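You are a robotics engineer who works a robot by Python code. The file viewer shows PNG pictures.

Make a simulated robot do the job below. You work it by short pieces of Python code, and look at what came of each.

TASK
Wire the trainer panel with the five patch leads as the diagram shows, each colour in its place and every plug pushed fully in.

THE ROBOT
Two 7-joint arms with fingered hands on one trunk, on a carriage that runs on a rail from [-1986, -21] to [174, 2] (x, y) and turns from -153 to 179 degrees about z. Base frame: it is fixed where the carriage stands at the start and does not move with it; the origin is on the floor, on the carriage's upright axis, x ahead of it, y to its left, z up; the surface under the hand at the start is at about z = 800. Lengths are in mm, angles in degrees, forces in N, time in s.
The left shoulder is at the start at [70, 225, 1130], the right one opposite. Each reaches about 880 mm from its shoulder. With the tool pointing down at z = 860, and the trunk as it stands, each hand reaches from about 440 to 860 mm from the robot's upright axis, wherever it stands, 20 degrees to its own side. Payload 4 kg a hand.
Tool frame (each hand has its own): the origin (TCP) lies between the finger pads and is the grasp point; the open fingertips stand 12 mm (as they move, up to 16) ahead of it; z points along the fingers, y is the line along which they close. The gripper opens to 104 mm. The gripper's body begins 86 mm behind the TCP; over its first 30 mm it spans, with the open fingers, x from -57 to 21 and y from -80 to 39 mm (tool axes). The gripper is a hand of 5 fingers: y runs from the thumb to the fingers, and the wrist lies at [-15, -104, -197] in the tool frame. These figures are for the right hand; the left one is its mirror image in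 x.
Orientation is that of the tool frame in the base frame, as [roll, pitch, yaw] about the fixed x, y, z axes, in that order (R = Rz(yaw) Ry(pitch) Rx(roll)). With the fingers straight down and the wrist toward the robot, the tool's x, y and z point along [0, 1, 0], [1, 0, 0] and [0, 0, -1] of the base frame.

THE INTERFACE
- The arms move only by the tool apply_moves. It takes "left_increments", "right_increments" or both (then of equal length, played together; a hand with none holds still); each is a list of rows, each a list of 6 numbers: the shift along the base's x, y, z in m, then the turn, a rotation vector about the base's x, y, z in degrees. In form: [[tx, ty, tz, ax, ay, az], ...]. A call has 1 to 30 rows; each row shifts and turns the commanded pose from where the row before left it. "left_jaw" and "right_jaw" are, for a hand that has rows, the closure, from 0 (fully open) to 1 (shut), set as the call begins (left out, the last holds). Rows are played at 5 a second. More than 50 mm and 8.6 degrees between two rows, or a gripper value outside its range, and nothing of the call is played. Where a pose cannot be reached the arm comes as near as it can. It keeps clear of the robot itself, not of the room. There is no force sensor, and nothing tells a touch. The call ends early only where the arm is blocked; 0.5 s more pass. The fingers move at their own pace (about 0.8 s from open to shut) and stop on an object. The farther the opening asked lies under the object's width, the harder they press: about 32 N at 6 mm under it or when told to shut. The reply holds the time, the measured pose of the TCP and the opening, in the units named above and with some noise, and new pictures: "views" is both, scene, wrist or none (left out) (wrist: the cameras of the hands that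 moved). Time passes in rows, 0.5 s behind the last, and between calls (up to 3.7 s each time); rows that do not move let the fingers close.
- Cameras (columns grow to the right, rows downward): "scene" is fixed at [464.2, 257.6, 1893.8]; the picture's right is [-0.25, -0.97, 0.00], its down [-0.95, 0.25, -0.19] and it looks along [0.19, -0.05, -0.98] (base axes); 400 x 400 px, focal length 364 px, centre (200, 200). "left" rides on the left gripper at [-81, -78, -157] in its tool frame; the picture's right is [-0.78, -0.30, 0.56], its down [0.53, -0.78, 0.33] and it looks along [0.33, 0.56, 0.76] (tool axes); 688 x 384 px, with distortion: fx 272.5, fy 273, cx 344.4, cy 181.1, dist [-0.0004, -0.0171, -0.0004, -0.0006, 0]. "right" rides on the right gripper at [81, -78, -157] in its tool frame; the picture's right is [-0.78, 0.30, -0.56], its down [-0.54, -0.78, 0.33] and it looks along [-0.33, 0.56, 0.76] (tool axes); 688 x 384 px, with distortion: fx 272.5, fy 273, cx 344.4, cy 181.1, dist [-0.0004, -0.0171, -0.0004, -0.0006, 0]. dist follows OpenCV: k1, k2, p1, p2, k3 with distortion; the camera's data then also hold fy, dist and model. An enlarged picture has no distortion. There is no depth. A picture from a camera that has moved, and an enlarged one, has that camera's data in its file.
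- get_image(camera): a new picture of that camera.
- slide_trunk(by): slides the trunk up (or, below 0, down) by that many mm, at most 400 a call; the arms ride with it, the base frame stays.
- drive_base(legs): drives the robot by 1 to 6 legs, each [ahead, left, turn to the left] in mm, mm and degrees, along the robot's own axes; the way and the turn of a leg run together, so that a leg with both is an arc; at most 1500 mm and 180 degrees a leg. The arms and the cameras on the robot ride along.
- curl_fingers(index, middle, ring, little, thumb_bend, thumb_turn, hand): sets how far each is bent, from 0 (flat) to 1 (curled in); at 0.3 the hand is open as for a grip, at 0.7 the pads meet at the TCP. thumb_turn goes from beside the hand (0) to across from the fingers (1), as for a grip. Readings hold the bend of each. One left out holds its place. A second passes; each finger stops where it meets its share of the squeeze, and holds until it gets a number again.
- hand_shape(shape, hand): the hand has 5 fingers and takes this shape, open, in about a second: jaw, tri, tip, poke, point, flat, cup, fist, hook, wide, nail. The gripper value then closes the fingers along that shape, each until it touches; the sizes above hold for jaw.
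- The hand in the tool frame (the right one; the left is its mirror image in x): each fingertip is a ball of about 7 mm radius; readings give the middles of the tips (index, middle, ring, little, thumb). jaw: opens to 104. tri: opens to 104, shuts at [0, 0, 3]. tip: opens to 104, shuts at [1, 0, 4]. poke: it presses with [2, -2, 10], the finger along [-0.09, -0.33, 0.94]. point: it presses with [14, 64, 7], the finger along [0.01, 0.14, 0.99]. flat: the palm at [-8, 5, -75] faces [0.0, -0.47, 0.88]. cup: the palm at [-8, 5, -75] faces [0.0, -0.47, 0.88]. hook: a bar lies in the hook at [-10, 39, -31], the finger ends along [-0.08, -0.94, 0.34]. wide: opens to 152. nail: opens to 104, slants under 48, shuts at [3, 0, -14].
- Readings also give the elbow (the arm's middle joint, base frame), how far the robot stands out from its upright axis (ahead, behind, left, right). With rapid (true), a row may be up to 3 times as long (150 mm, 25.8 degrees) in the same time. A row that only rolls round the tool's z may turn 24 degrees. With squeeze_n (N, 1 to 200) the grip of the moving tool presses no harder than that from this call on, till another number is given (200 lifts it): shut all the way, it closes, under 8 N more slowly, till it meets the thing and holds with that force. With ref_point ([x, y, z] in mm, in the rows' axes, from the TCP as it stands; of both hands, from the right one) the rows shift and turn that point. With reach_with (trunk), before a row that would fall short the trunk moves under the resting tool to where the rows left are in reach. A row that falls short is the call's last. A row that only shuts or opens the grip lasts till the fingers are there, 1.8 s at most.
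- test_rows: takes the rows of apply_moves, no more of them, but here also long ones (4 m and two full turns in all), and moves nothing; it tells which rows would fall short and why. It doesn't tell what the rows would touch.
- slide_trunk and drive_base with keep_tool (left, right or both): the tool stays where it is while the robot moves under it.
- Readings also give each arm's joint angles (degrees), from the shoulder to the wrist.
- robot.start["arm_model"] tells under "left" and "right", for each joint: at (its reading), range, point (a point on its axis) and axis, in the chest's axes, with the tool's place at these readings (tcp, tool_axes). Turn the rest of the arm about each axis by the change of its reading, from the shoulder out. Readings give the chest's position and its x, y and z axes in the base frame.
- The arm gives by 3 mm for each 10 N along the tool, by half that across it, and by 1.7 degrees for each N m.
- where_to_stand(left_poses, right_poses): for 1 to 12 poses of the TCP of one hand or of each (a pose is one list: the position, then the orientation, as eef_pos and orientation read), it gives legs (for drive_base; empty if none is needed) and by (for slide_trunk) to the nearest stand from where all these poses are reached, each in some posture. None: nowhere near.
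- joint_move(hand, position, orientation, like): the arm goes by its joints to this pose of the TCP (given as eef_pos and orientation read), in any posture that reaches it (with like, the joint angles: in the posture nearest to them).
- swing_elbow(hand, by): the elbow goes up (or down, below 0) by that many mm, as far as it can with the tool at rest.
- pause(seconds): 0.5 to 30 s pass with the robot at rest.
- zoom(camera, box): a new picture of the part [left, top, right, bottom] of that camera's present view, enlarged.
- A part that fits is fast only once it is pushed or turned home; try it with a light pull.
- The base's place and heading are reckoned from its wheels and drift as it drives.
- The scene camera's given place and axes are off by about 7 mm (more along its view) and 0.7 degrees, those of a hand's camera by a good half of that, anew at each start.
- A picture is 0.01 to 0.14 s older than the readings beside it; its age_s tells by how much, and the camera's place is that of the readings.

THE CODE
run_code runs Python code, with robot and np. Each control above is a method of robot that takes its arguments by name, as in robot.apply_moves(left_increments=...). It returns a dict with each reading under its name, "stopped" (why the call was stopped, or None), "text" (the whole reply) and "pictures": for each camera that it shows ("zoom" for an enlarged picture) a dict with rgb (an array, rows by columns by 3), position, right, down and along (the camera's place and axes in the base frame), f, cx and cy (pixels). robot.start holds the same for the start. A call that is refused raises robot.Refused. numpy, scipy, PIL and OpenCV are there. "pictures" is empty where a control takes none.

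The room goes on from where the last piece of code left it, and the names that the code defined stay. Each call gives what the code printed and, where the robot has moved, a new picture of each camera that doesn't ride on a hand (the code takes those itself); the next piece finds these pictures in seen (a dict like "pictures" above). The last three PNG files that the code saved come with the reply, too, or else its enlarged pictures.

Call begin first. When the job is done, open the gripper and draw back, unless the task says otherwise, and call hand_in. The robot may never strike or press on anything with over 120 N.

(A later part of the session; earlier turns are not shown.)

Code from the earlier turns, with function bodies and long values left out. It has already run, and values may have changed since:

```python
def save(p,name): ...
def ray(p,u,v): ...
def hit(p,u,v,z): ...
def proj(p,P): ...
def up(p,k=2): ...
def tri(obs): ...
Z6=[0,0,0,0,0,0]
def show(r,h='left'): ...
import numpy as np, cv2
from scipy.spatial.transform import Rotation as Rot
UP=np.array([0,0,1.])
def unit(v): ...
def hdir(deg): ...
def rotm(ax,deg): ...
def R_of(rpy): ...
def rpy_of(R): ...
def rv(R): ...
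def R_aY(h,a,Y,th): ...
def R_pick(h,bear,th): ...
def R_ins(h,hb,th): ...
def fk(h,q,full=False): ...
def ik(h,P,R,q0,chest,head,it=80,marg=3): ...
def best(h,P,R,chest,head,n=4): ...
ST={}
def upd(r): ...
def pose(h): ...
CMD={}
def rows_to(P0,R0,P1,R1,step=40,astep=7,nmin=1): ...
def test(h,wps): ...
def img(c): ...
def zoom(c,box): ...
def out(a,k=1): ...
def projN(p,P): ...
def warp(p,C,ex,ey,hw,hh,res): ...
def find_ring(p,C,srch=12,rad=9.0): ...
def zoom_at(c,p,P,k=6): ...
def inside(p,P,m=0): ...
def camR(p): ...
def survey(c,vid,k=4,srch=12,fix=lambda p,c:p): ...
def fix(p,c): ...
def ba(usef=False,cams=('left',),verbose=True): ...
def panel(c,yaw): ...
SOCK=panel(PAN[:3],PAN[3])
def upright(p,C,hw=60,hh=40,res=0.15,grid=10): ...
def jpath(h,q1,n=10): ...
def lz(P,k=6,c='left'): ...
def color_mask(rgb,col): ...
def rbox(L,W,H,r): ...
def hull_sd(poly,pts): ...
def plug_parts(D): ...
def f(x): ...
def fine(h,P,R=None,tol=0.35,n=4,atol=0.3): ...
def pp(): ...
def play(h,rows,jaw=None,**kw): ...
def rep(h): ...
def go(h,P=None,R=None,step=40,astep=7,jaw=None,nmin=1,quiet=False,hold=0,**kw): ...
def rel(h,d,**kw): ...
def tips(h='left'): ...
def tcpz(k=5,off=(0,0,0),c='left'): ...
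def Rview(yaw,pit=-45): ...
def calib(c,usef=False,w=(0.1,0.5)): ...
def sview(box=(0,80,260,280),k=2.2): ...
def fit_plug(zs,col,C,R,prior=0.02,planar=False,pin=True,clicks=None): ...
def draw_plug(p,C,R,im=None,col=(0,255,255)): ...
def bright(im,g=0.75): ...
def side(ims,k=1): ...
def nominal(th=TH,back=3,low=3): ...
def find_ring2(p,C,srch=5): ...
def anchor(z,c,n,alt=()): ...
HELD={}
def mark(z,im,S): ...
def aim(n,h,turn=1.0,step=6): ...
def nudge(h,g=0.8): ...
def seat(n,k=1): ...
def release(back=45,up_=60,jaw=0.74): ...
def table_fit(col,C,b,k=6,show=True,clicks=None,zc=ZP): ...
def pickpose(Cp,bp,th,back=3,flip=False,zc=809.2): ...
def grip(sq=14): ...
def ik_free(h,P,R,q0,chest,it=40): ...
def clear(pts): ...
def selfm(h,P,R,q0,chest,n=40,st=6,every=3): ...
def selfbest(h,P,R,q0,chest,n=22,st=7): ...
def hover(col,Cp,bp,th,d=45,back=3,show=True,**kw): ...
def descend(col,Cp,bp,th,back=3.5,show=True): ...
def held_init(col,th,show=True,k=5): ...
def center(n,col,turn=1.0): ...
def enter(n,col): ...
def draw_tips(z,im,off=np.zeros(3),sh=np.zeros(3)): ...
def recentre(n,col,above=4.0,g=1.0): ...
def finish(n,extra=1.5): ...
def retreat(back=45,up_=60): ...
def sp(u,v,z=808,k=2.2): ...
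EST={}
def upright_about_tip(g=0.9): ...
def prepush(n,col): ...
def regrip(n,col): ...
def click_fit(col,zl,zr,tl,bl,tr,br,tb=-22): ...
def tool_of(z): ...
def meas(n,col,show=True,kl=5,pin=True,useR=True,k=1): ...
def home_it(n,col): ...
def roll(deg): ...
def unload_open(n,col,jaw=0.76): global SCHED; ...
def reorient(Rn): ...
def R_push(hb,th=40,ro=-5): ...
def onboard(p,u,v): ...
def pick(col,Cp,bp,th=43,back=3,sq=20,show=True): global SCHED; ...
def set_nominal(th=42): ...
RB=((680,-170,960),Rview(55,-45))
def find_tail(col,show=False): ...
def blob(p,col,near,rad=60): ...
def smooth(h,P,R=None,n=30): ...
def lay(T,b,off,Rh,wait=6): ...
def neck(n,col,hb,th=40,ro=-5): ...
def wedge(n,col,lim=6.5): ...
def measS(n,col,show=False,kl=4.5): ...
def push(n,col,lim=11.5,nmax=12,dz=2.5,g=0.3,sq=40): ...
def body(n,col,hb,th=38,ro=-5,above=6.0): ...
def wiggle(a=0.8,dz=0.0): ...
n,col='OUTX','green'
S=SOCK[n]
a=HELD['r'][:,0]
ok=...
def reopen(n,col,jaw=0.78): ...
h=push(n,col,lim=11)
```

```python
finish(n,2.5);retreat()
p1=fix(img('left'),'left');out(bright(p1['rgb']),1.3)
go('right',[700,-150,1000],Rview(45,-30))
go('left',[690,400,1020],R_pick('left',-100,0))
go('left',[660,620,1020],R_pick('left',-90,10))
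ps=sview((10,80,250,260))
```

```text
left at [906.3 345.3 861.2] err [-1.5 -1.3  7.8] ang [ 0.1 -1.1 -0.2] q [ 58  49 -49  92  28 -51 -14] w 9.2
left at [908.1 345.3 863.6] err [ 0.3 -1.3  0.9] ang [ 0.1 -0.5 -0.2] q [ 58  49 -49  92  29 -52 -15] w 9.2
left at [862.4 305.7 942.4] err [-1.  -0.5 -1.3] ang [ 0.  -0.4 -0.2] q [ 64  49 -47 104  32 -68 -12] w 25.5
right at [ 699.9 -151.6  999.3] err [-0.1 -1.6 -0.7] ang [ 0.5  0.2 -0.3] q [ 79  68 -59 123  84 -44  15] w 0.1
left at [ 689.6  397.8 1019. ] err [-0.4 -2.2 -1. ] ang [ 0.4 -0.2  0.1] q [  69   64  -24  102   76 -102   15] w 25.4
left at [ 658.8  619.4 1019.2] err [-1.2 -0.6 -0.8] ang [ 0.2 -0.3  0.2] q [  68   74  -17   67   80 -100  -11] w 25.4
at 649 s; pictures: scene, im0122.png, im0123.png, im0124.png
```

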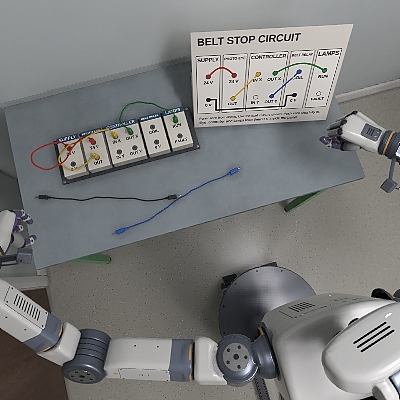

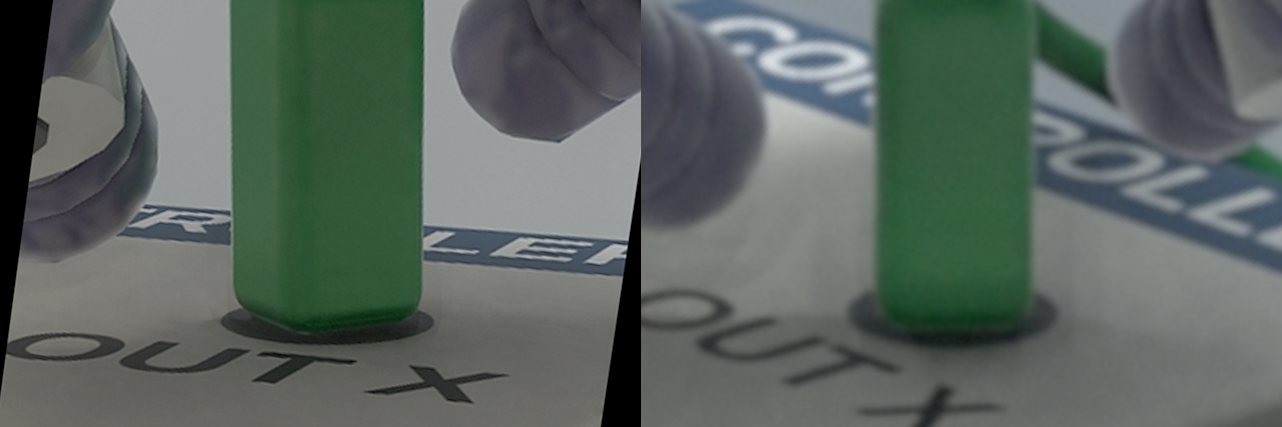

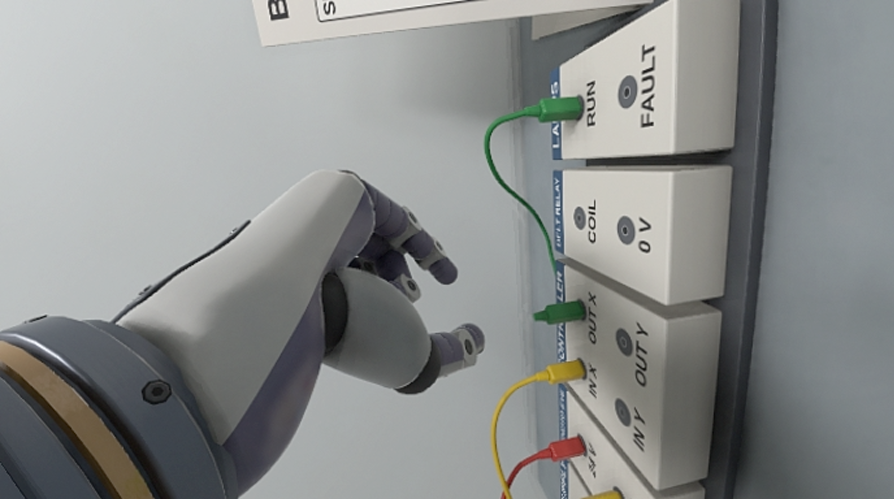

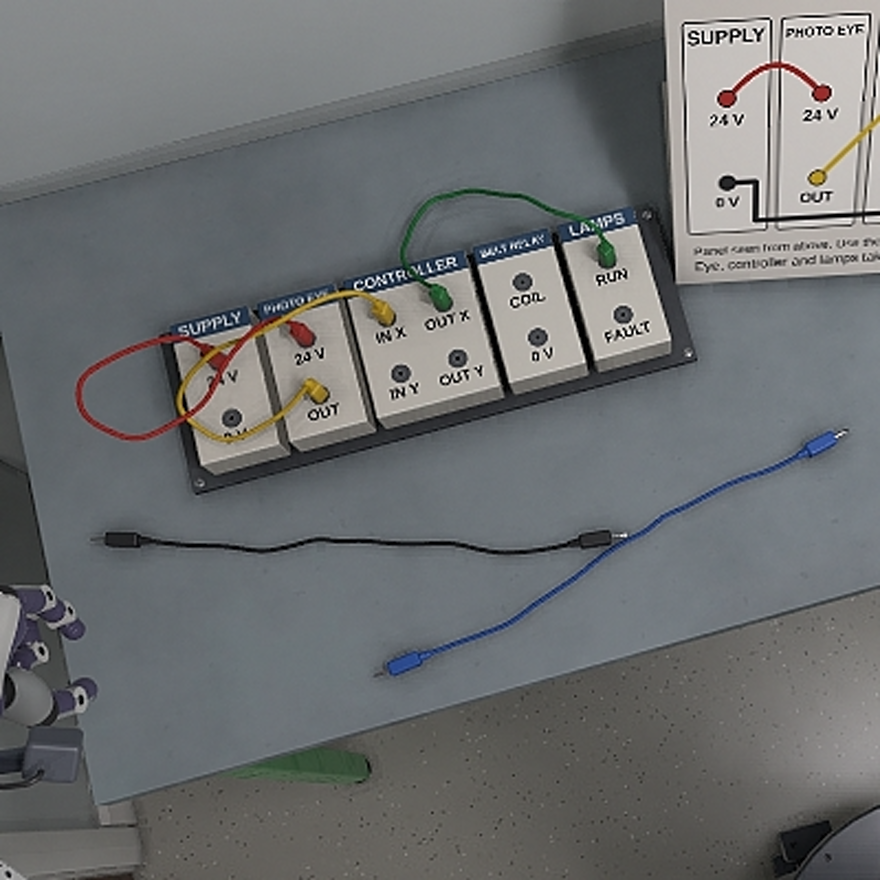

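```python
go('left',[680,300,1000],R_pick('left',-85,30))
SCHED=(5,3,2,1.2,0.7,0.5,0.4)
Cp,bp=hover('blue',*EST['bR'],43,60,jaw=0.76,show=True)
print(test('left',[pickpose(Cp,bp,43)]))
Cp,bp=descend('blue',Cp,bp,43,back=3.5,show=False)
z=lz(Cp,4.5);out(bright(draw_plug(z,Cp,rotm(UP,bp))))
```

```text
left at [ 679.   296.8 1000.3] err [-1.  -3.2  0.3] ang [ 0.4 -0.1  0.1] q [ 55  68 -19 114  86 -84  52] w 25.4
left at [693.9  84.7 865.7] err [-1.6 -1.9  1.2] ang [ 0.3 -0.1  0.2] q [ 44  44 -39 129  44 -73  87] w 25.4
blue [723.15  70.57 806.3 ] -76.8 (0.21, [187], [21])
every row is in reach
left fingertips at the last pose, as now bent (base frame): [[742.0, 78.0, 807.0], [710.0, 112.0, 839.0], [703.0, 129.0, 834.0], [699.0, 142.0, 831.0], [702.0, 69.0, 808.0]]
blue [722.93  70.35 806.3 ] -76.9 (0.19, [231], [21])
left at [722.8  74.8 811.7] err [ 0.5 -1.8  0.1] ang [0.2 0.1 0. ] q [ 39  40 -42 123  35 -68  87] w 25.4
(array([743.22,  76.62, 809.02]), array([702.56,  67.81, 810.37])) [37.1, -8.3, -62.7]
at 658 s; pictures: scene, im0125.png, im0126.png
```

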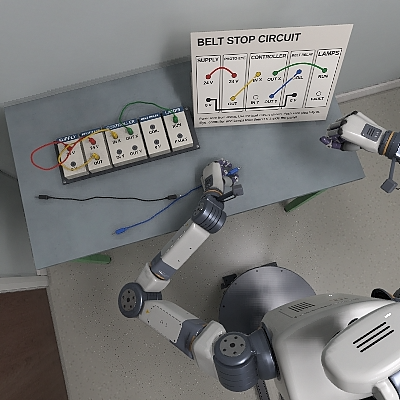

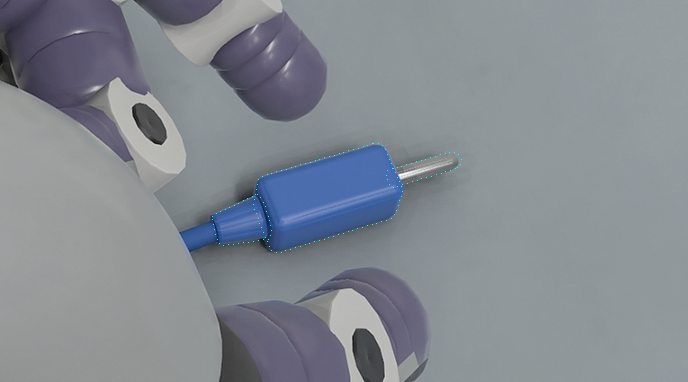

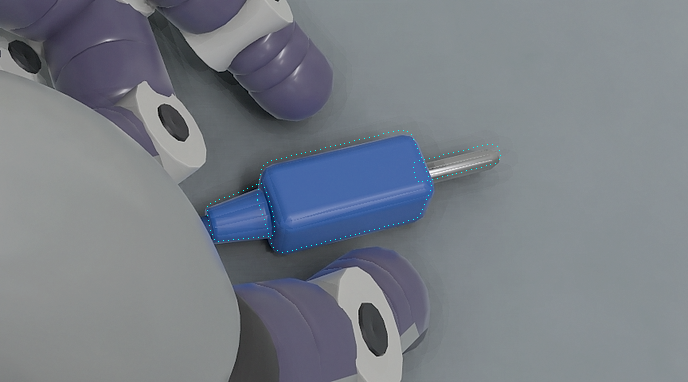

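```python
rel('left',[-0.3,1.2,-0.7],step=2,hold=1,quiet=True)
grip(20);rel('left',[0,0,30],step=8,hold=1);print(ST['left_fingertips'][0],ST['left_fingertips'][4])
z1=tcpz(4);set_nominal(39)
Rh=R_pick('left',-90,40)
path=[((715,110,950),R_pick('left',-80,40)),((700,190,1060),Rh),((690,290,1140),Rh),((680,360,1175),Rh),((680,360,1235),Rh)]
print(test('left',path))
go('right',*RB)
for P,R in path: go('left',P,R,step=10,astep=4)
upd(robot.pause(seconds=2))
for i in range(2):
    upd(robot.pause(seconds=0.6));X=find_tail('blue')
side([bright(z1['rgb']),img('right')['rgb']])
```

```text
closed 14.6 (array([733.17,  75.01, 808.87]), array([708.24,  70.55, 809.59]))
left at [721.5  76.4 848.5] err [-0.5 -1.4 -1.4] ang [0.2 0.1 0. ] q [ 44  40 -41 124  39 -73  88] w 8.9
[-0.9, 11.7, 4.4] [-0.6, -10.5, 2.8]
every row is in reach
left fingertips at the last pose, as now bent (base frame): [[691.0, 357.0, 1234.0], [678.0, 404.0, 1275.0], [676.0, 421.0, 1270.0], [674.0, 433.0, 1266.0], [669.0, 357.0, 1235.0]]
right at [ 678.9 -172.1  959.2] err [-1.1 -2.1 -0.8] ang [ 0.4  0.4 -0.3] q [ 55  78 -50 123 126 -20 -38] w 0.1
left at [714.9 108.4 949.9] err [-0.1 -1.6 -0.1] ang [0.2 0.3 0. ] q [ 58  42 -34 123  57 -84  82] w 8.9
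left at [ 699.1  187.2 1061.6] err [-0.9 -2.8  1.6] ang [0.2 0.  0.2] q [ 69  49 -24 111  82 -90  64] w 7.5
left at [ 688.2  287.9 1140.6] err [-1.8 -2.1  0.6] ang [0.2 0.  0.2] q [  80   53  -19   95   90 -100   52] w 7.5
left at [ 679.4  359.1 1176.9] err [-0.6 -0.9  1.9] ang [0.2 0.  0.1] q [  88   58  -23   83   95 -104   43] w 7.5
left at [ 678.8  358.  1236.3] err [-1.2 -2.   1.3] ang [0.2 0.  0.2] q [ 105   55  -35   72   96 -107   41] w 7.5
tail [702.7  426.61 879.03] [0.91, 0.91] off [  24.     68.71 -357.37]
tail [674.17 419.3  878.61] [4.14, 4.14] off [  -4.53   61.4  -357.79]
at 682 s; pictures: scene, im0127.png
```

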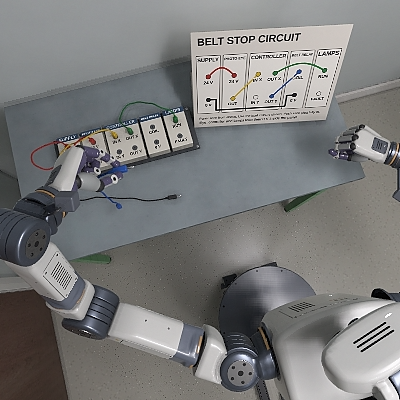

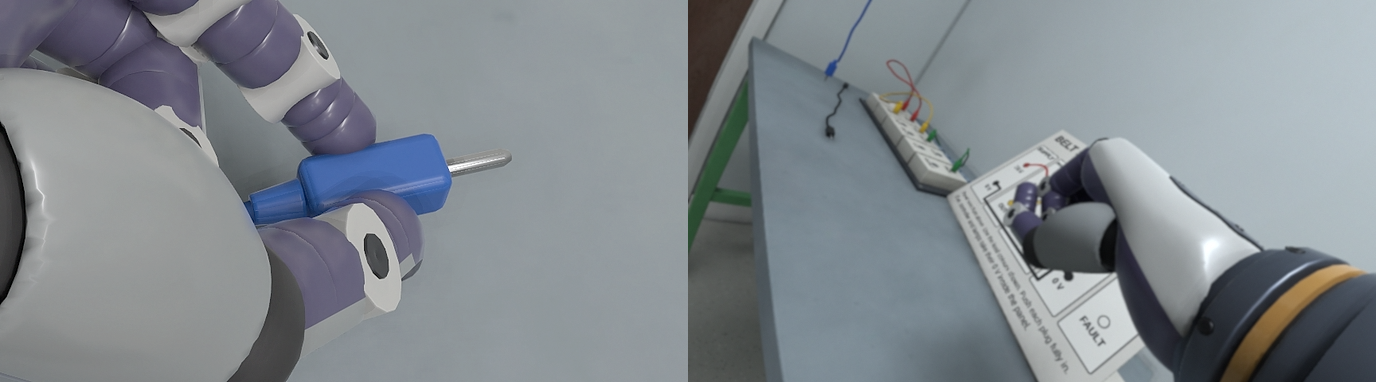

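```python
lay((715,160),-105,np.array([6,65,-357.]),Rh,wait=10)
p1=img('right')
n,col='COIL','blue';S=SOCK[n]
path=[((780,230,1050),R_pick('left',-100,25)),((835,275,985),R_ins('left',55,70)),(S+[-25,5,85],R_ins('left',34,42)),(S+[-10,0,70],R_ins('left',28,40))]
print(test('left',path+[(S+[0,0,15],R_ins('left',26,34))]))
for P,R in path: go('left',P,R,step=12,astep=5)
RV=((755,30,925),Rview(47,-42));print(test('right',[RV]))
go('right',*RV,hold=2)
SCHED=(4,2.5,1.5,1.0,0.6,0.5,0.4)
meas(n,col,kl=4)
side([p1['rgb'],img('right')['rgb']])
```

```text
left at [ 700.6   67.1 1221.3] err [-1.2 -0.9  1.3] ang [0.2 0.  0.2] q [106  31 -45  90  85 -94  75] w 9.0
left at [ 718.7  132.  1118.1] err [-1.2 -3.6  3.1] ang [0.2 0.  0.2] q [ 89  45 -43 103  85 -85  70] w 8.5
every row is in reach
left fingertips at the last pose, as now bent (base frame): [[920.0, 271.0, 852.0], [873.0, 262.0, 896.0], [876.0, 265.0, 912.0], [876.0, 268.0, 926.0], [910.0, 290.0, 852.0]]
left at [ 779.5  228.9 1051.3] err [-0.5 -1.1  1.3] ang [ 0.2 -0.5  0.2] q [ 86  47 -45  88  85 -88  35] w 11.1
left at [832.5 272.7 986.7] err [-2.5 -2.3  1.7] ang [ 0.  -0.3 -0.1] q [ 87  45 -58  88  66 -83  -5] w 8.9
left at [886.7 280.2 928.5] err [-1.5 -2.4  1.7] ang [-0.2 -0.8 -0.1] q [ 78  51 -64  95  53 -56 -27] w 8.9
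left at [902.2 276.  914.8] err [-1.  -1.6  3. ] ang [-0.3 -0.8 -0.1] q [ 76  50 -64  92  57 -50 -35] w 8.9
every row is in reach
right fingertips at the last pose, as now bent (base frame): [[721.0, 4.0, 964.0], [732.0, -7.0, 963.0], [739.0, -21.0, 965.0], [746.0, -32.0, 968.0], [741.0, 45.0, 951.0]]
right at [755.3  30.5 925.4] err [0.3 0.5 0.4] ang [ 0.3  0.2 -0.1] q [ 64  37 -61 115  37 -38  37] w 0.1
 tip [-6.7 -0.4 37. ] tilt [-4.2 -2.3] ct [-2.1  1.5  9.5] (0.2, [112, 79], [29, 24])   err [-0.6 -1.3  2.8]
at 718 s; pictures: scene, im0128.png, im0129.png
```

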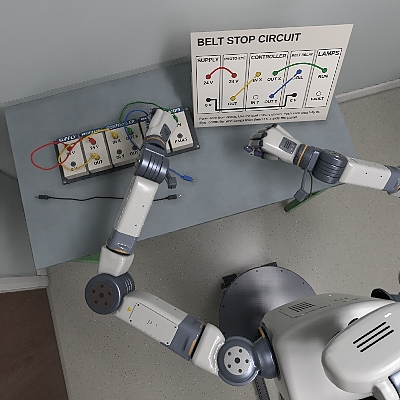

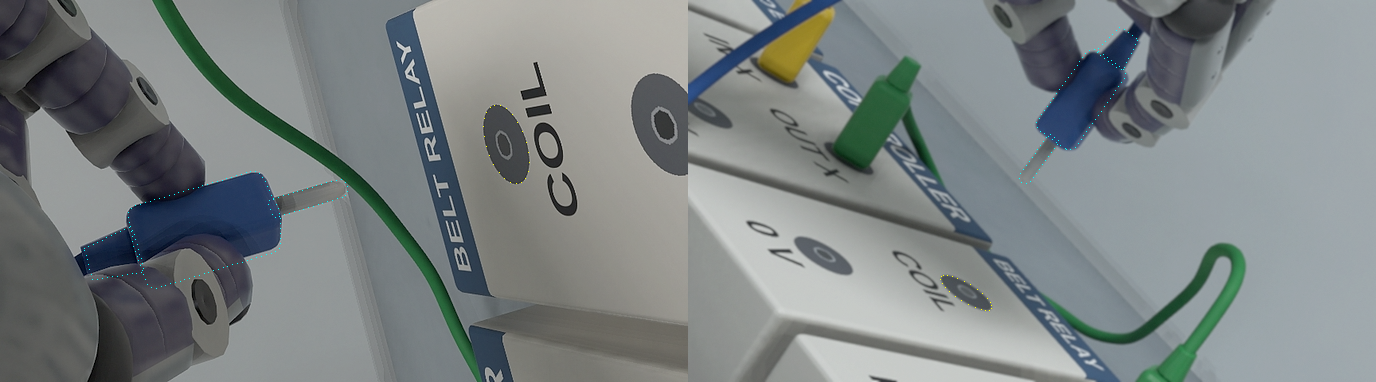

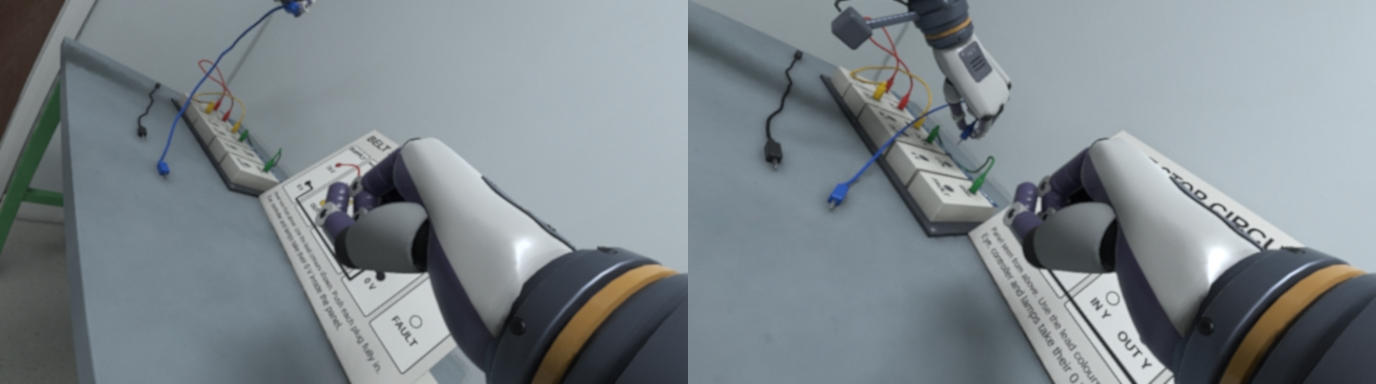

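```python
def resync(h='left'):
    Ps=[];Rs=[]
    for d in (1,-1,-1,1):
        play(h,[[0,0,d*0.001,0,0,0],Z6,Z6]);P,R=pose(h);Ps.append(P-CMD[h][0]);Rs.append(rv(R@CMD[h][1].T))
    b=np.mean(Ps,0);w=np.mean(Rs,0);print('bias',b,w);CMD[h]=(CMD[h][0]+b,Rot.from_rotvec(np.radians(w)).as_matrix()@CMD[h][1])
resync()
SCHED=(2.2,1.4,1.0,0.8,0.6,0.5,0.4)
meas(n,col,False,kl=4)
ok=center(n,col);print(ok)
if ok:
    enter(n,col)
    if HELD['tip'][2]<-2.5 and np.linalg.norm(HELD['tip'][:2])<1.8: ok=wedge(n,col);seat(n)
```

```text
bias [-1.   -1.94  1.39] [-0.14 -0.42  0.12]
 tip [-6.6  0.1 36.3] tilt [-4.8 -2.3] ct [-2.   1.5  9.7] (0.2, [101, 77], [27, 23])   err [0.8 1.  0.9]
 tip [ 0.4  0.9 12.5] tilt [-0.  -0.1] ct [-2.2  0.6  9.1] (0.17, [117, 66], [24, 27])   err [ 1.3 -0.2  0.1]
 tip [ 1.7 -1.4  2.4] tilt [ 1.9 -1.9] ct [-2.2  1.2  9.6] (0.16, [154, 65], [28, 26])   err [ 1.5 -0.9 -0. ]
 tip [0.9 0.1 3.8] tilt [ 2.6 -2.1] ct [-1.8  1.7 10.5] (0.18, [145, 61], [29, 28])   err [0.3 0.7 0.8]
 tip [-0.9  0.2  2.8] tilt [ 1.2 -2.8] ct [-2.   1.3 10. ] (0.17, [139, 60], [28, 26])   err [0.3 2.4 0.2]
 tip [-0.6  0.3  2.7] tilt [-0.9 -2.3] ct [-2.   1.1  9.4] (0.16, [144, 66], [25, 24])   err [ 1.6  0.6 -0.6]
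True
 tip [ 0.3  0.7 -3.2] tilt [-0.1  1.3] ct [-1.5  1.2  9.1] (0.13, [162, 56], [0, 0])   err [1.7 0.7 0.5]
 tip [ 0.8  0.7 -4.8] tilt [1.3 0.6] ct [-1.3  2.   9.4] (0.14, [106, 50], [0, 0])   err [1.  1.4 2.9]
 tip [ 1.2  0.6 -7.6] tilt [2.5 1.2] ct [-0.9  2.3 10.1] (0.15, [103, 40], [0, 0])   err [-0.4  1.3  2.5]
 tip [ 0.7  0.7 -8.6] tilt [0.2 0.8] ct [-0.8  2.4 10.1] (0.14, [104, 47], [0, 0])   err [-0.2  1.   4.4]
 tip [ 0.1  0.7 -9.3] tilt [-1.4  1.2] ct [-0.7  2.2  9.6] (0.12, [105, 42], [0, 0])   err [ 0.6 -0.   6.3]
at 733 s; pictures: scene, im0130.png, im0131.png
```

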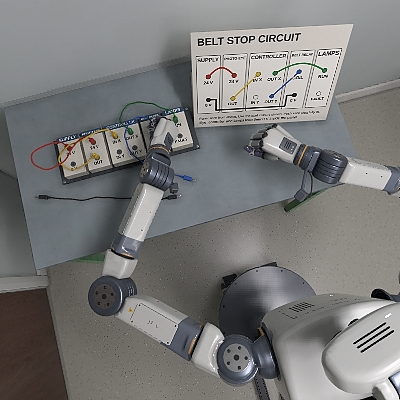

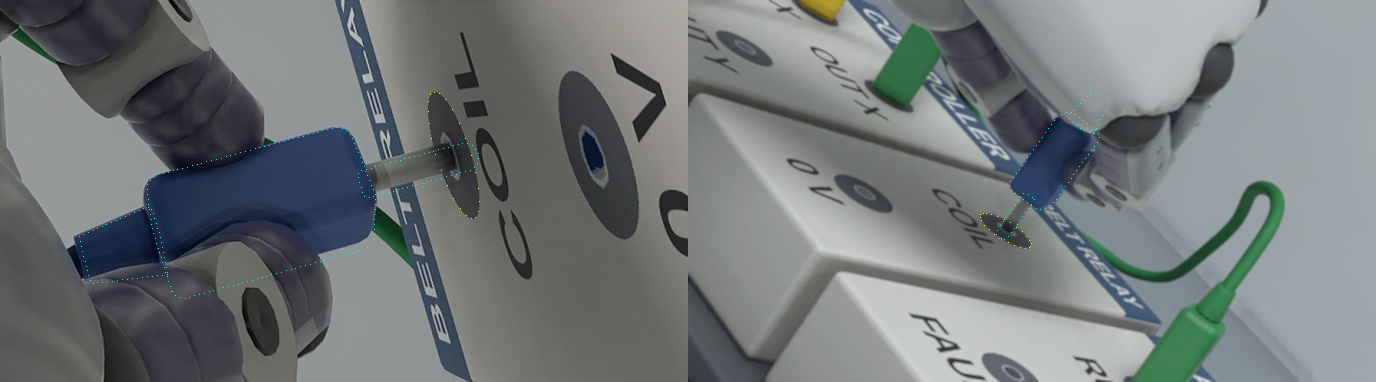

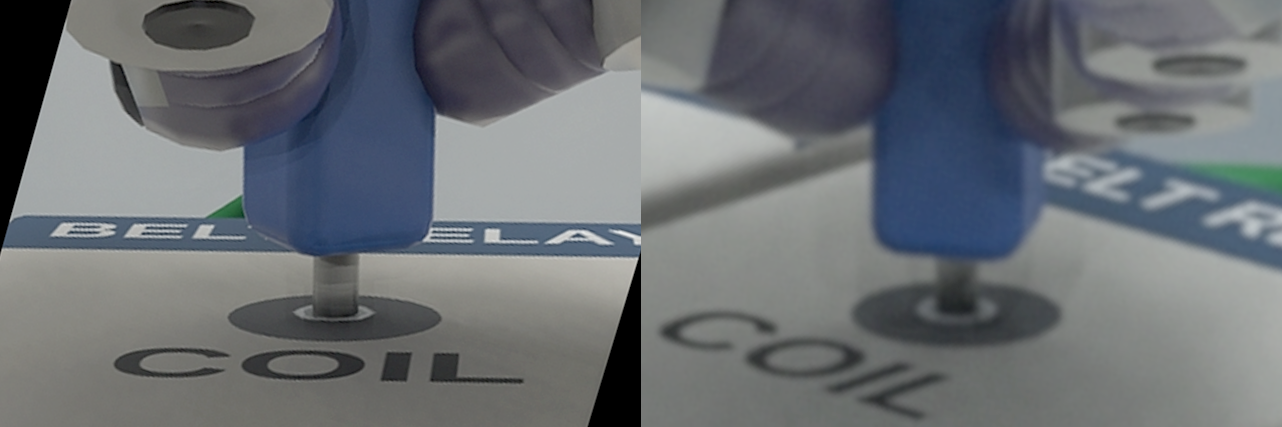

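```python
def home2(n,col,hb):
    reopen(n,col);body(n,col,hb)
    h=push(n,col,lim=11.5)
    if not h and HELD['tip'][2]<-10.3: wiggle(0.8,1.5);measS(n,col)
    seat(n)
home2(n,col,28)
```

```text
tipS [ 1.6  0.2 -9.2] tilt [-0.7 -1.1] ct [-2.   3.  12.2] (0.11, [221, 49])   err [-0.4  1.1  0.7] w 24.3
 tipS [ 1.5  0.1 -9.3] tilt [-1.2 -1.2] ct [-2.   2.4 11.3] (0.1, [226, 61])   err [1.  1.1 1.1] w 24.3
 recentre by [2.61 0.06 0.41]
 tipS [ 1.2  0.1 -9.2] tilt [-1.5 -1.3] ct [-3.9  0.9  9.8] (0.12, [235, 59])   err [1.  0.8 1. ] w 24.3
 recentre by [-0.03  0.26 -0.26]
(array([916.05, 268.01, 866.38]), array([905.86, 288.77, 866.72]))
 tipS [ 0.7  0.6 -8.9] tilt [0.  1.5] ct [-4.4  1.4  8.3] (0.15, [121, 83])   err [0.8 1.1 0.8] w 6.8
 tipS [ 0.7  0.7 -8.9] tilt [0.3 2.1] ct [-4.1  1.3  7.6] (0.14, [126, 73])   err [ 1.1 -0.1  2.6] w 6.8
 tipS [-1.1  0.7 -9. ] tilt [-4.9  2.6] ct [-3.6  1.3  7.5] (0.14, [130, 66])   err [ 2.  -0.   5.9] w 6.8
 tipS [ 1.5  0.7 -9.3] tilt [1.4 2.3] ct [-3.3  1.7  7.7] (0.14, [125, 69])   err [0.6 2.1 5.6] w 6.8
 tipS [ 1.5  0.8 -9.9] tilt [1.8 2.1] ct [-3.3  1.7  7.4] (0.14, [127, 73])   err [0.7 1.3 8.5] w 6.8
 tipS [  1.4   0.7 -10.6] tilt [1.3 1.8] ct [-2.9  1.8  7.6] (0.13, [123, 66])   err [ 0.5  0.6 11.1] w 6.8
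force limit
left at [909.49 277.73 867.46] err [ 0.5  0.6 11.1] ang [ 0.1 -0.7 -0.3] q [ 68  52 -63  91  52 -37 -32] w 6.8
(array([917.41, 269.61, 865.41]), array([907.16, 286.26, 865.64]))
 tipS [  0.6   0.9 -14.8] tilt [0.6 0.4] ct [-3.9  1.4  7.2] (0.15, [131, 60]) B0  err [1.  0.  8.2] w 6.8
at 749 s; pictures: scene, im0132.png
```

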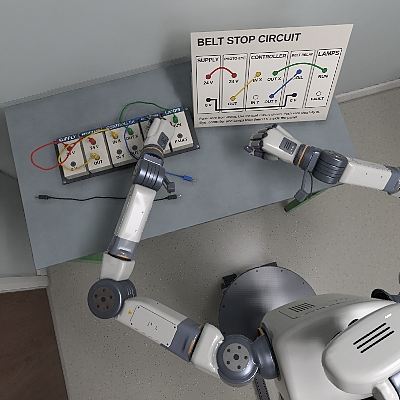

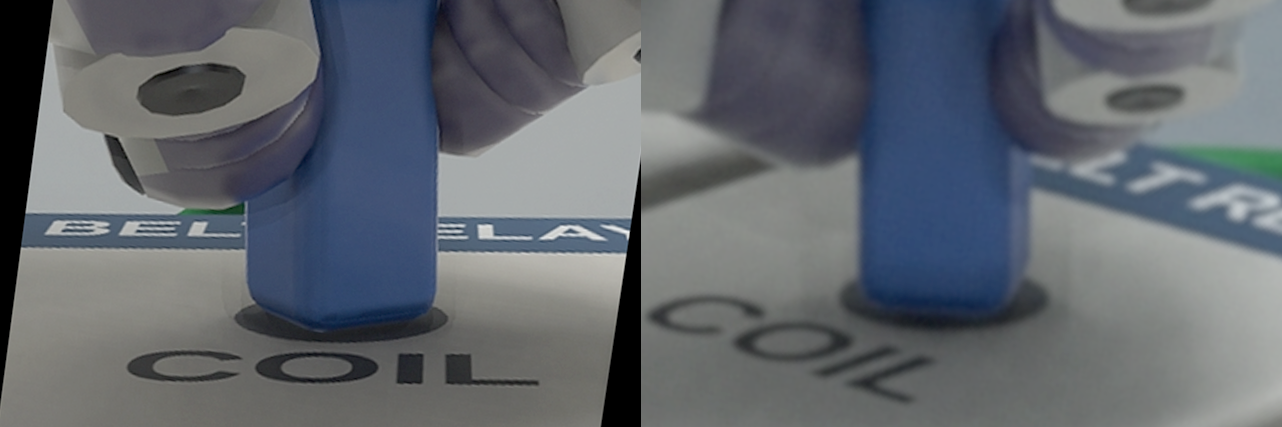

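```python
finish(n,1.0)
R=CMD['left'][1];hh=unit(R[:,2]*[1,1,0]);rel('left',-hh*30+[0,0,14],step=6,quiet=True)
p1=img('right')
rel('left',-hh*25+[0,-8,15],step=8,quiet=True);rel('left',[-25,-5,80],step=20)
go('right',[700,-120,1000],Rview(45,-30))
go('left',[740,240,1020],R_pick('left',-120,0))
go('left',[700,290,980],R_pick('left',-125,30))
p=fix(img('left'),'left');side([p1['rgb'],p['rgb']])
```

```text
left at [908.4 277.2 862. ] err [-0.6  0.   8.1] ang [ 0.2 -0.5 -0.4] q [ 67  52 -63  91  52 -37 -31] w 6.8
left at [908.8 277.9 863.7] err [-0.2  0.7  0.2] ang [ 0.3  0.2 -0.2] q [ 68  52 -63  91  53 -38 -32] w 6.8
left at [833.6 244.4 972.2] err [ 0.6  0.9 -0.3] ang [ 0.2  0.2 -0.2] q [ 76  56 -58 108  54 -56 -22] w 26.7
right at [ 700.5 -120.1  999.1] err [ 0.5 -0.1 -0.9] ang [ 0.3  0.3 -0.2] q [ 77  62 -56 123  78 -48  21] w 0.1
left at [ 742.   238.8 1020.8] err [ 2.  -1.2  0.8] ang [-0.1 -0.  -0.4] q [ 88  51 -52  97  84 -91  14] w 26.7
left at [701.4 289.9 980.6] err [ 1.4 -0.1  0.6] ang [-0.2 -0.4 -0.1] q [ 74  62 -45  88 113 -86   4] w 26.7
at 763 s; pictures: scene, im0133.png, im0134.png
```

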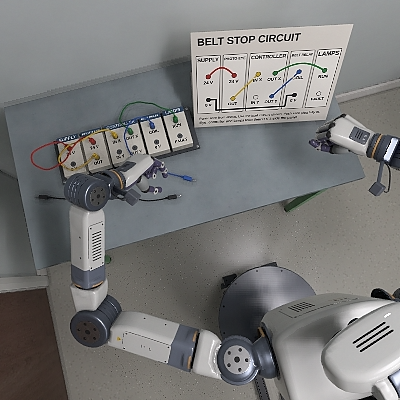

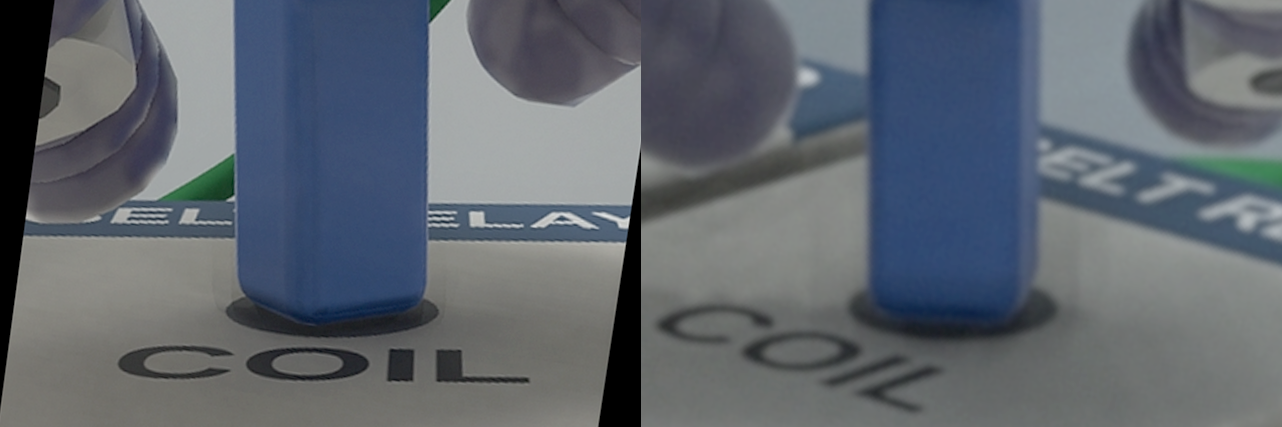

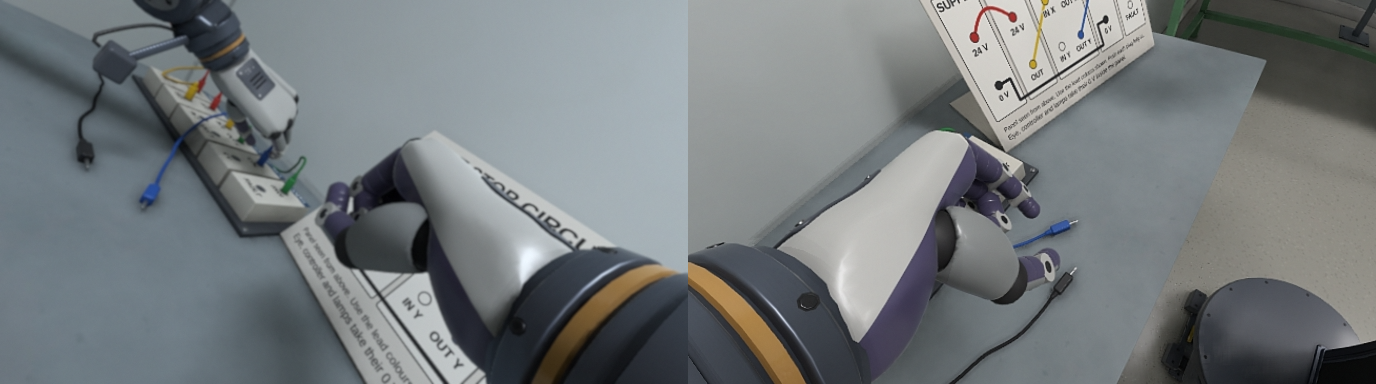

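```python
c=hit(p,1060-688,227,808);t=hit(p,1078-688,221,806);b=np.degrees(np.arctan2(*(t-c)[[1,0]]));print(c,b)
SCHED=(5,3,2,1.2,0.7,0.5,0.4)
Cp,bp=table_fit('blue',c,b,show=False)
print(test('left',[pickpose(Cp,bp,42)]))
Cp,bp=hover('blue',Cp,bp,42,55,jaw=0.76,show=False)
Cp,bp=descend('blue',Cp,bp,42,back=3.5,show=False)
z=lz(Cp,3.5);out(bright(draw_plug(z,Cp,rotm(UP,bp))))
```

```text
[738.65 213.55 808.  ] -124.02342520674661
blue [737.92 213.54 806.3 ] -122.7 (0.25, [153], [20])
every row is in reach
left fingertips at the last pose, as now bent (base frame): [[755.0, 205.0, 808.0], [757.0, 252.0, 841.0], [764.0, 269.0, 835.0], [770.0, 280.0, 833.0], [722.0, 228.0, 809.0]]
left at [730.5 240.6 859.7] err [ 2.1 -0.5 -0.6] ang [ 0.1 -0.1  0.1] q [ 58  57 -46  85 115 -72   0] w 26.7
blue [735.92 213.03 806.3 ] -122.4 (0.25, [188], [18])
blue [738.22 213.71 806.3 ] -122.6 (0.24, [233], [20])
left at [741.6 219.4 812.7] err [ 1.9 -0.3  1. ] ang [ 0.2 -0.1  0. ] q [ 56  54 -48  84 113 -68  -2] w 26.7
(array([757.17, 206.07, 810.28]), array([723.71, 228.74, 810.12])) [36.6, -7.9, -62.4]
at 768 s; pictures: scene, im0135.png
```

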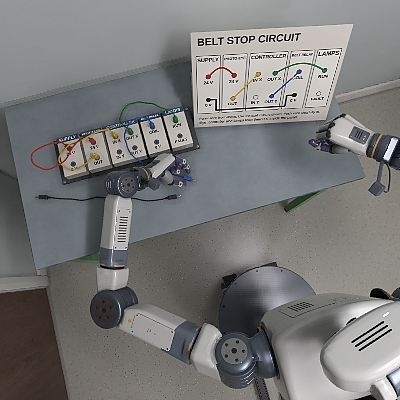

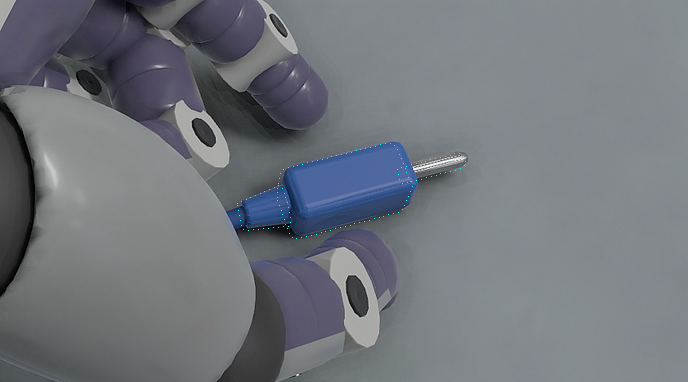

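```python
rel('left',[-0.8,0,-0.7],step=2,hold=1,quiet=True)
grip(20);rel('left',[0,0,30],step=8,hold=1);print(ST['left_fingertips'][0],ST['left_fingertips'][4])
set_nominal(41)
n,col='OUTY','blue';S=SOCK[n]
path=[((770,250,890),R_pick('left',-120,15)),((815,290,915),R_ins('left',58,70)),(S+[-12,-14,72],R_ins('left',52,41))]
print(test('left',path+[(S+[0,0,15],R_ins('left',50,36))]))
for P,R in path: go('left',P,R,step=10,astep=4)
RV=((755,50,930),Rview(52,-42));go('right',*RV,hold=2)
SCHED=(4,2.5,1.5,1.0,0.6,0.5,0.4)
meas(n,col,kl=4)
side([bright(lz(S+[20,20,40],2,'right')['rgb']),bright(img('left')['rgb'])])
```

```text
closed 9.2 (array([747.34, 211.71, 809.47]), array([728.38, 225.12, 810.52]))
left at [740.6 219.1 850.2] err [ 1.7 -0.6  0.2] ang [ 0.2 -0.1  0. ] q [ 59  54 -47  85 113 -71   2] w 9.2
[-1.1, 10.1, 4.7] [-0.6, -12.5, 1.8]
every row is in reach
left fingertips at the last pose, as now bent (base frame): [[872.0, 341.0, 854.0], [834.0, 315.0, 897.0], [834.0, 320.0, 915.0], [835.0, 323.0, 928.0], [854.0, 354.0, 855.0]]
left at [771.5 249.4 890.2] err [ 1.5 -0.6  0.2] ang [ 0.3 -0.1 -0.2] q [ 72  54 -52  91  91 -75   6] w 9.2
left at [816.1 289.7 915.6] err [ 1.1 -0.3  0.6] ang [-0.   0.  -0.2] q [ 82  52 -62  96  64 -77   1] w 9.2
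left at [850.8 329.7 913.9] err [ 0.3 -1.4  0.1] ang [-0.1  0.2 -0.3] q [ 78  55 -68 102  39 -68  -6] w 9.1
right at [755.1  50.9 930.5] err [0.1 0.9 0.5] ang [ 0.3  0.4 -0.2] q [ 67  35 -64 111  43 -34  32] w 0.1
 tip [ -7.6 -10.2  37.3] tilt [-2.7  1.7] ct [-1.8  0.8  9.5] (0.18, [122, 64], [28, 24])   err [ 1.  -1.3  0.1]
at 782 s; pictures: scene, im0136.png, im0137.png
```

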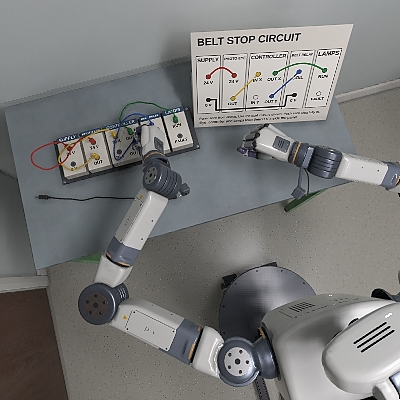

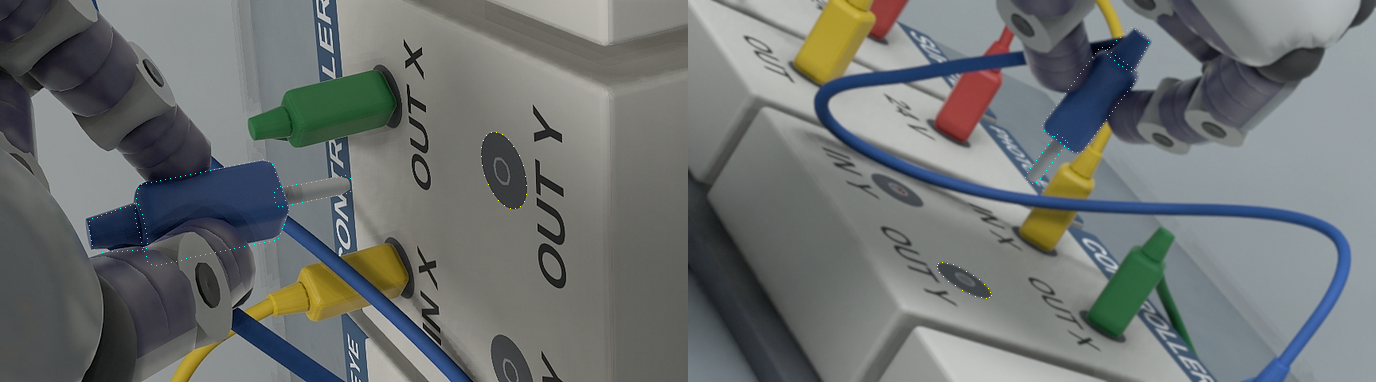

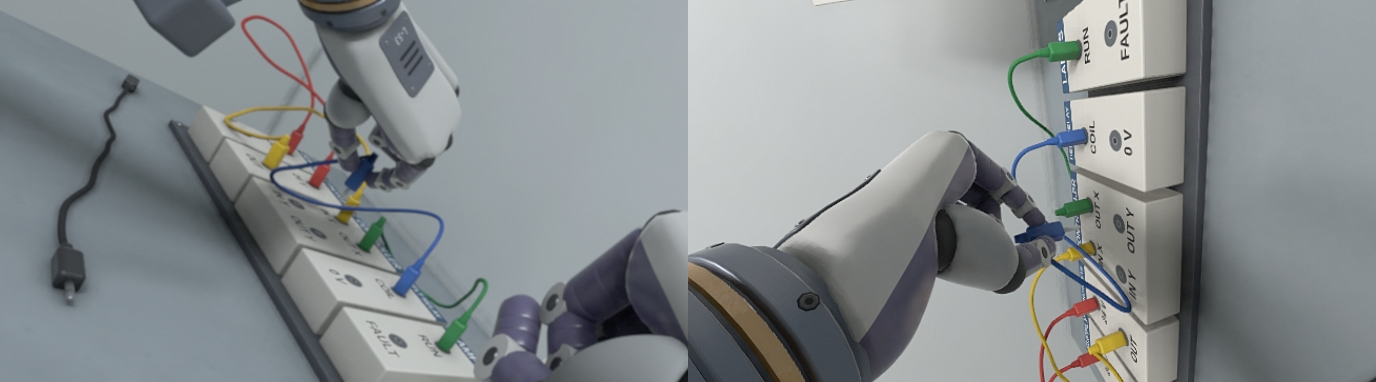

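```python
SCHED=(2.2,1.4,1.0,0.8,0.6,0.5,0.4)
ok=center(n,col);print(ok);meas(n,col,kl=5)
```

```text
tip [ 1.   0.2 12. ] tilt [1.3 1.4] ct [-1.3  1.3 10.5] (0.18, [145, 70], [29, 25])   err [-0.  -0.7  1.6]
 tip [ 1.  -0.1  2.6] tilt [1.1 1.4] ct [-2.   0.6  8.7] (0.17, [180, 57], [29, 27])   err [ 3.2 -0.7  1. ]
 tip [-0.   0.   2.7] tilt [1.3 1.6] ct [-1.8  0.9  9.3] (0.18, [175, 58], [27, 29])   err [ 1.   0.1 -0.6]
True
 tip [-0.   0.1  2.7] tilt [1.  1.4] ct [-1.7  0.9  9.5] (0.19, [150, 62], [28, 29])   err [ 1.   0.1 -0.6]
at 786 s; pictures: scene, im0138.png
```

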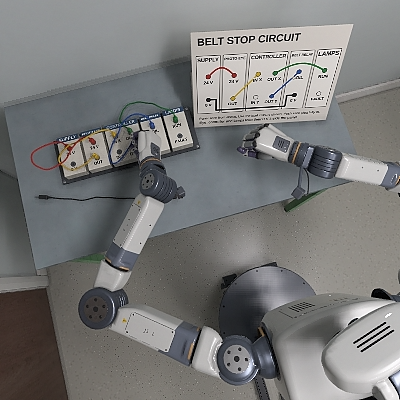

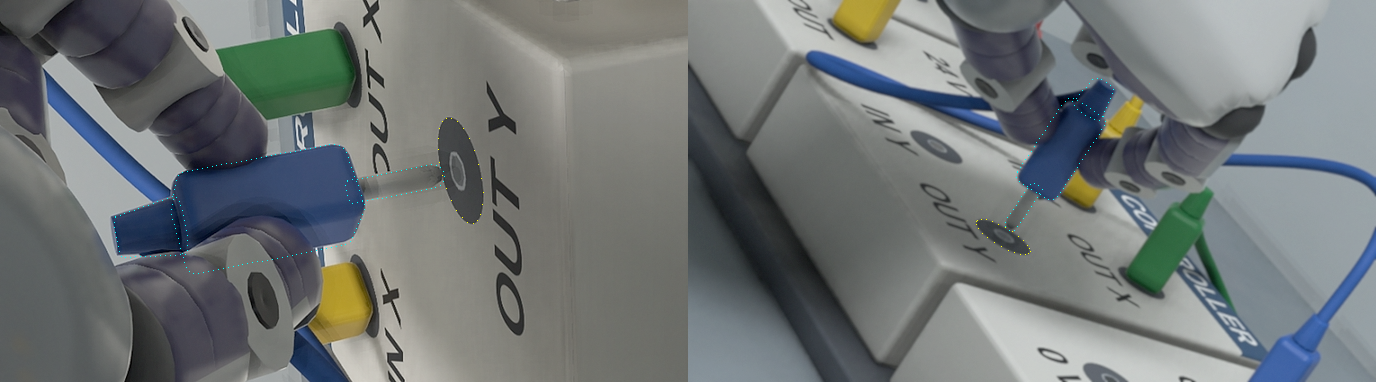

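```python
t=HELD['tip'];rel('left',[-0.6*t[0],-0.6*t[1],-4.5-t[2]],step=2,hold=2,quiet=True);meas(n,col,False,kl=6,pin=False)
if HELD['tip'][2]<-2.5 and np.linalg.norm(HELD['tip'][:2])<2 and wedge(n,col): home2(n,col,50)
else: seat(n)
```

```text
tip [ 1.5  1.3 -3.5] tilt [0.9 2.1] ct [-0.7  1.6 11.2] (0.15, [176, 59], [0, 0])   err [ 1.7 -1.1  1.7]
 tip [-1.3  0.1 -4.4] tilt [-1.6  3.1] ct [-0.6  1.3  9.3] (0.11, [126, 50], [0, 0])   err [ 0.6 -1.2  2.4]
 tip [-1.3  0.3 -7.3] tilt [-1.3  3.4] ct [-0.6  1.2  9. ] (0.1, [123, 51], [0, 0])   err [ 0.9 -1.5  2.5]
 tip [-1.   0.5 -7.7] tilt [-0.7  3.6] ct [-0.6  0.9  8.2] (0.1, [123, 54], [0, 0])   err [ 2.6 -2.9  4.8]
 tip [-1.3  0.2 -8.6] tilt [-1.3  2.6] ct [0.1 1.7 9.3] (0.11, [128, 55], [0, 0])   err [ 0.6 -3.4  5.8]
 tipS [-1.1  0.4 -8.7] tilt [-0.7  1.4] ct [-0.6  0.3  9.7] (0.09, [136, 60])   err [ 1.6 -1.3  0.9] w 24.1
 tipS [-2.4 -0.1 -8.9] tilt [-4.9 -0.4] ct [-0.3  0.8 10.4] (0.11, [141, 53])   err [ 1.4 -1.5  0.7] w 24.1
 recentre by [2.92 3.8  2.14]
 tipS [-1.2  0.3 -8.6] tilt [-0.9  0.5] ct [-5.5 -0.1  7.1] (0.09, [143, 61])   err [ 1.5 -0.8  0.4] w 24.1
 recentre by [-0.58 -0.1   0.05]
(array([868.38, 337.1 , 866.25]), array([850.98, 350.81, 866.87]))
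 tipS [-1.2  0.2 -8.8] tilt [-5.1 -0.3] ct [-4.8  1.4  8.6] (0.14, [138, 56])   err [ 1.3 -0.7  0.5] w 7.4
 tipS [-0.7  0.4 -8.6] tilt [-1.4  1.8] ct [-4.5  1.2  8. ] (0.11, [138, 58])   err [ 0.9 -1.9  2.4] w 7.4
 tipS [-1.7  0.1 -8.8] tilt [-4.9  1. ] ct [-4.   1.1  7.5] (0.13, [148, 51])   err [ 2.1 -1.5  5.3] w 7.4
 tipS [ 0.9  1.3 -9.6] tilt [-0.8  2.8] ct [-3.3  1.9  8.2] (0.14, [143, 56])   err [ 1.8 -2.   5.9] w 7.4
 tipS [-1.4  0.3 -9.9] tilt [-3.2  1.5] ct [-3.1  1.9  7.6] (0.13, [142, 55])   err [ 1.1 -2.1  8.5] w 7.4
 tipS [ -1.9   0.2 -10.4] tilt [-4.8  1.2] ct [-2.4  2.3  7.6] (0.13, [139, 54])   err [ 0.7 -1.4  9.9] w 7.4
 tipS [  0.6   1.3 -10.9] tilt [-1.1  2.7] ct [-1.   3.3  8. ] (0.16, [140, 56])   err [ 1.2 -3.4  9.2] w 7.5
 tipS [  1.    1.6 -14.8] tilt [-1.1  2.5] ct [-0.8  3.2  8. ] (0.14, [134, 57])  OUTX err [ 1.2 -2.4  8.3] w 7.5
home
left at [857.08 343.71 860.54] err [ 1.2 -2.4  8.3] ang [ 0.  -0.8 -0.1] q [ 65  60 -68 105  20 -51   9] w 7.5
(array([867.84, 337.72, 859.73]), array([853.01, 352.35, 861.16]))
at 808 s; pictures: scene, im0139.png
```

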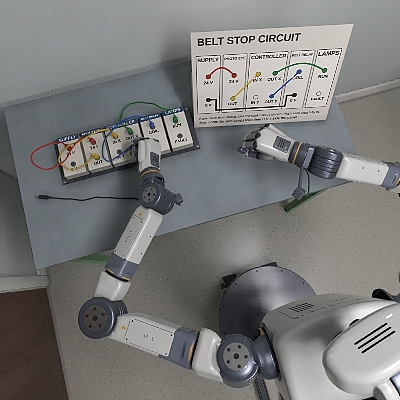

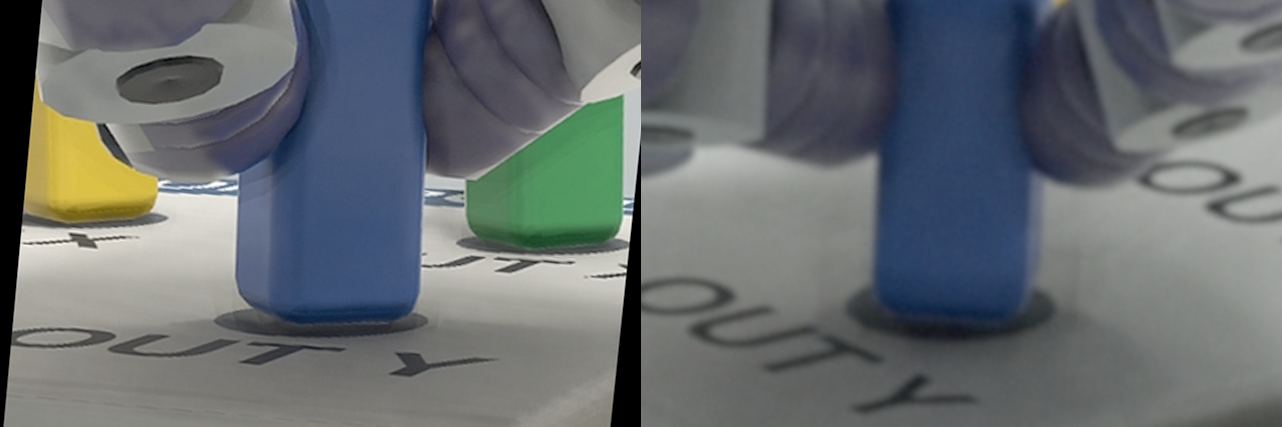

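```python
finish(n,1.0);retreat()
go('right',[700,-120,1000],Rview(45,-30))
go('left',[760,480,960],R_ins('left',25,42),hold=2)
pA=fix(img('left'),'left');zA=lz(SOCK['S0']+[10,0,25],2.2)
go('left',[720,620,1020],R_pick('left',-80,5),hold=2)
zB=lz(SOCK['S0']+[10,0,25],3.5)
side([bright(zA['rgb']),bright(zB['rgb'])])
ps=sview((10,80,250,260),2.0)
```

```text
left at [855.5 343.1 860. ] err [-0.4 -3.   8.8] ang [ 0.1 -0.8 -0.1] q [ 65  60 -67 105  19 -50   9] w 7.5
left at [858.2 344.7 861.9] err [ 2.3 -1.4  0.4] ang [-0.1  0.  -0.2] q [ 66  60 -67 105  21 -51   8] w 7.5
left at [811.1 305.2 942. ] err [-0.2 -0.8 -0.5] ang [ 0. -0. -0.] q [ 74  61 -64 117  29 -66   6] w 23.7
right at [ 700.4 -120.8 1000.1] err [ 0.4 -0.8  0.1] ang [ 0.2  0.1 -0.2] q [ 79  62 -58 123  78 -48  21] w 0.1
left at [759.2 479.3 961. ] err [-0.8 -0.7  1. ] ang [ 0.1 -0.2  0. ] q [ 75  86 -60  99 100 -48 -71] w 23.7
left at [ 718.4  618.2 1019.3] err [-1.6 -1.8 -0.7] ang [ 0.2 -0.4 -0.1] q [ 91  74 -53  65  78 -87  -1] w 23.7
at 823 s; pictures: scene, im0140.png, im0141.png, im0142.png
```

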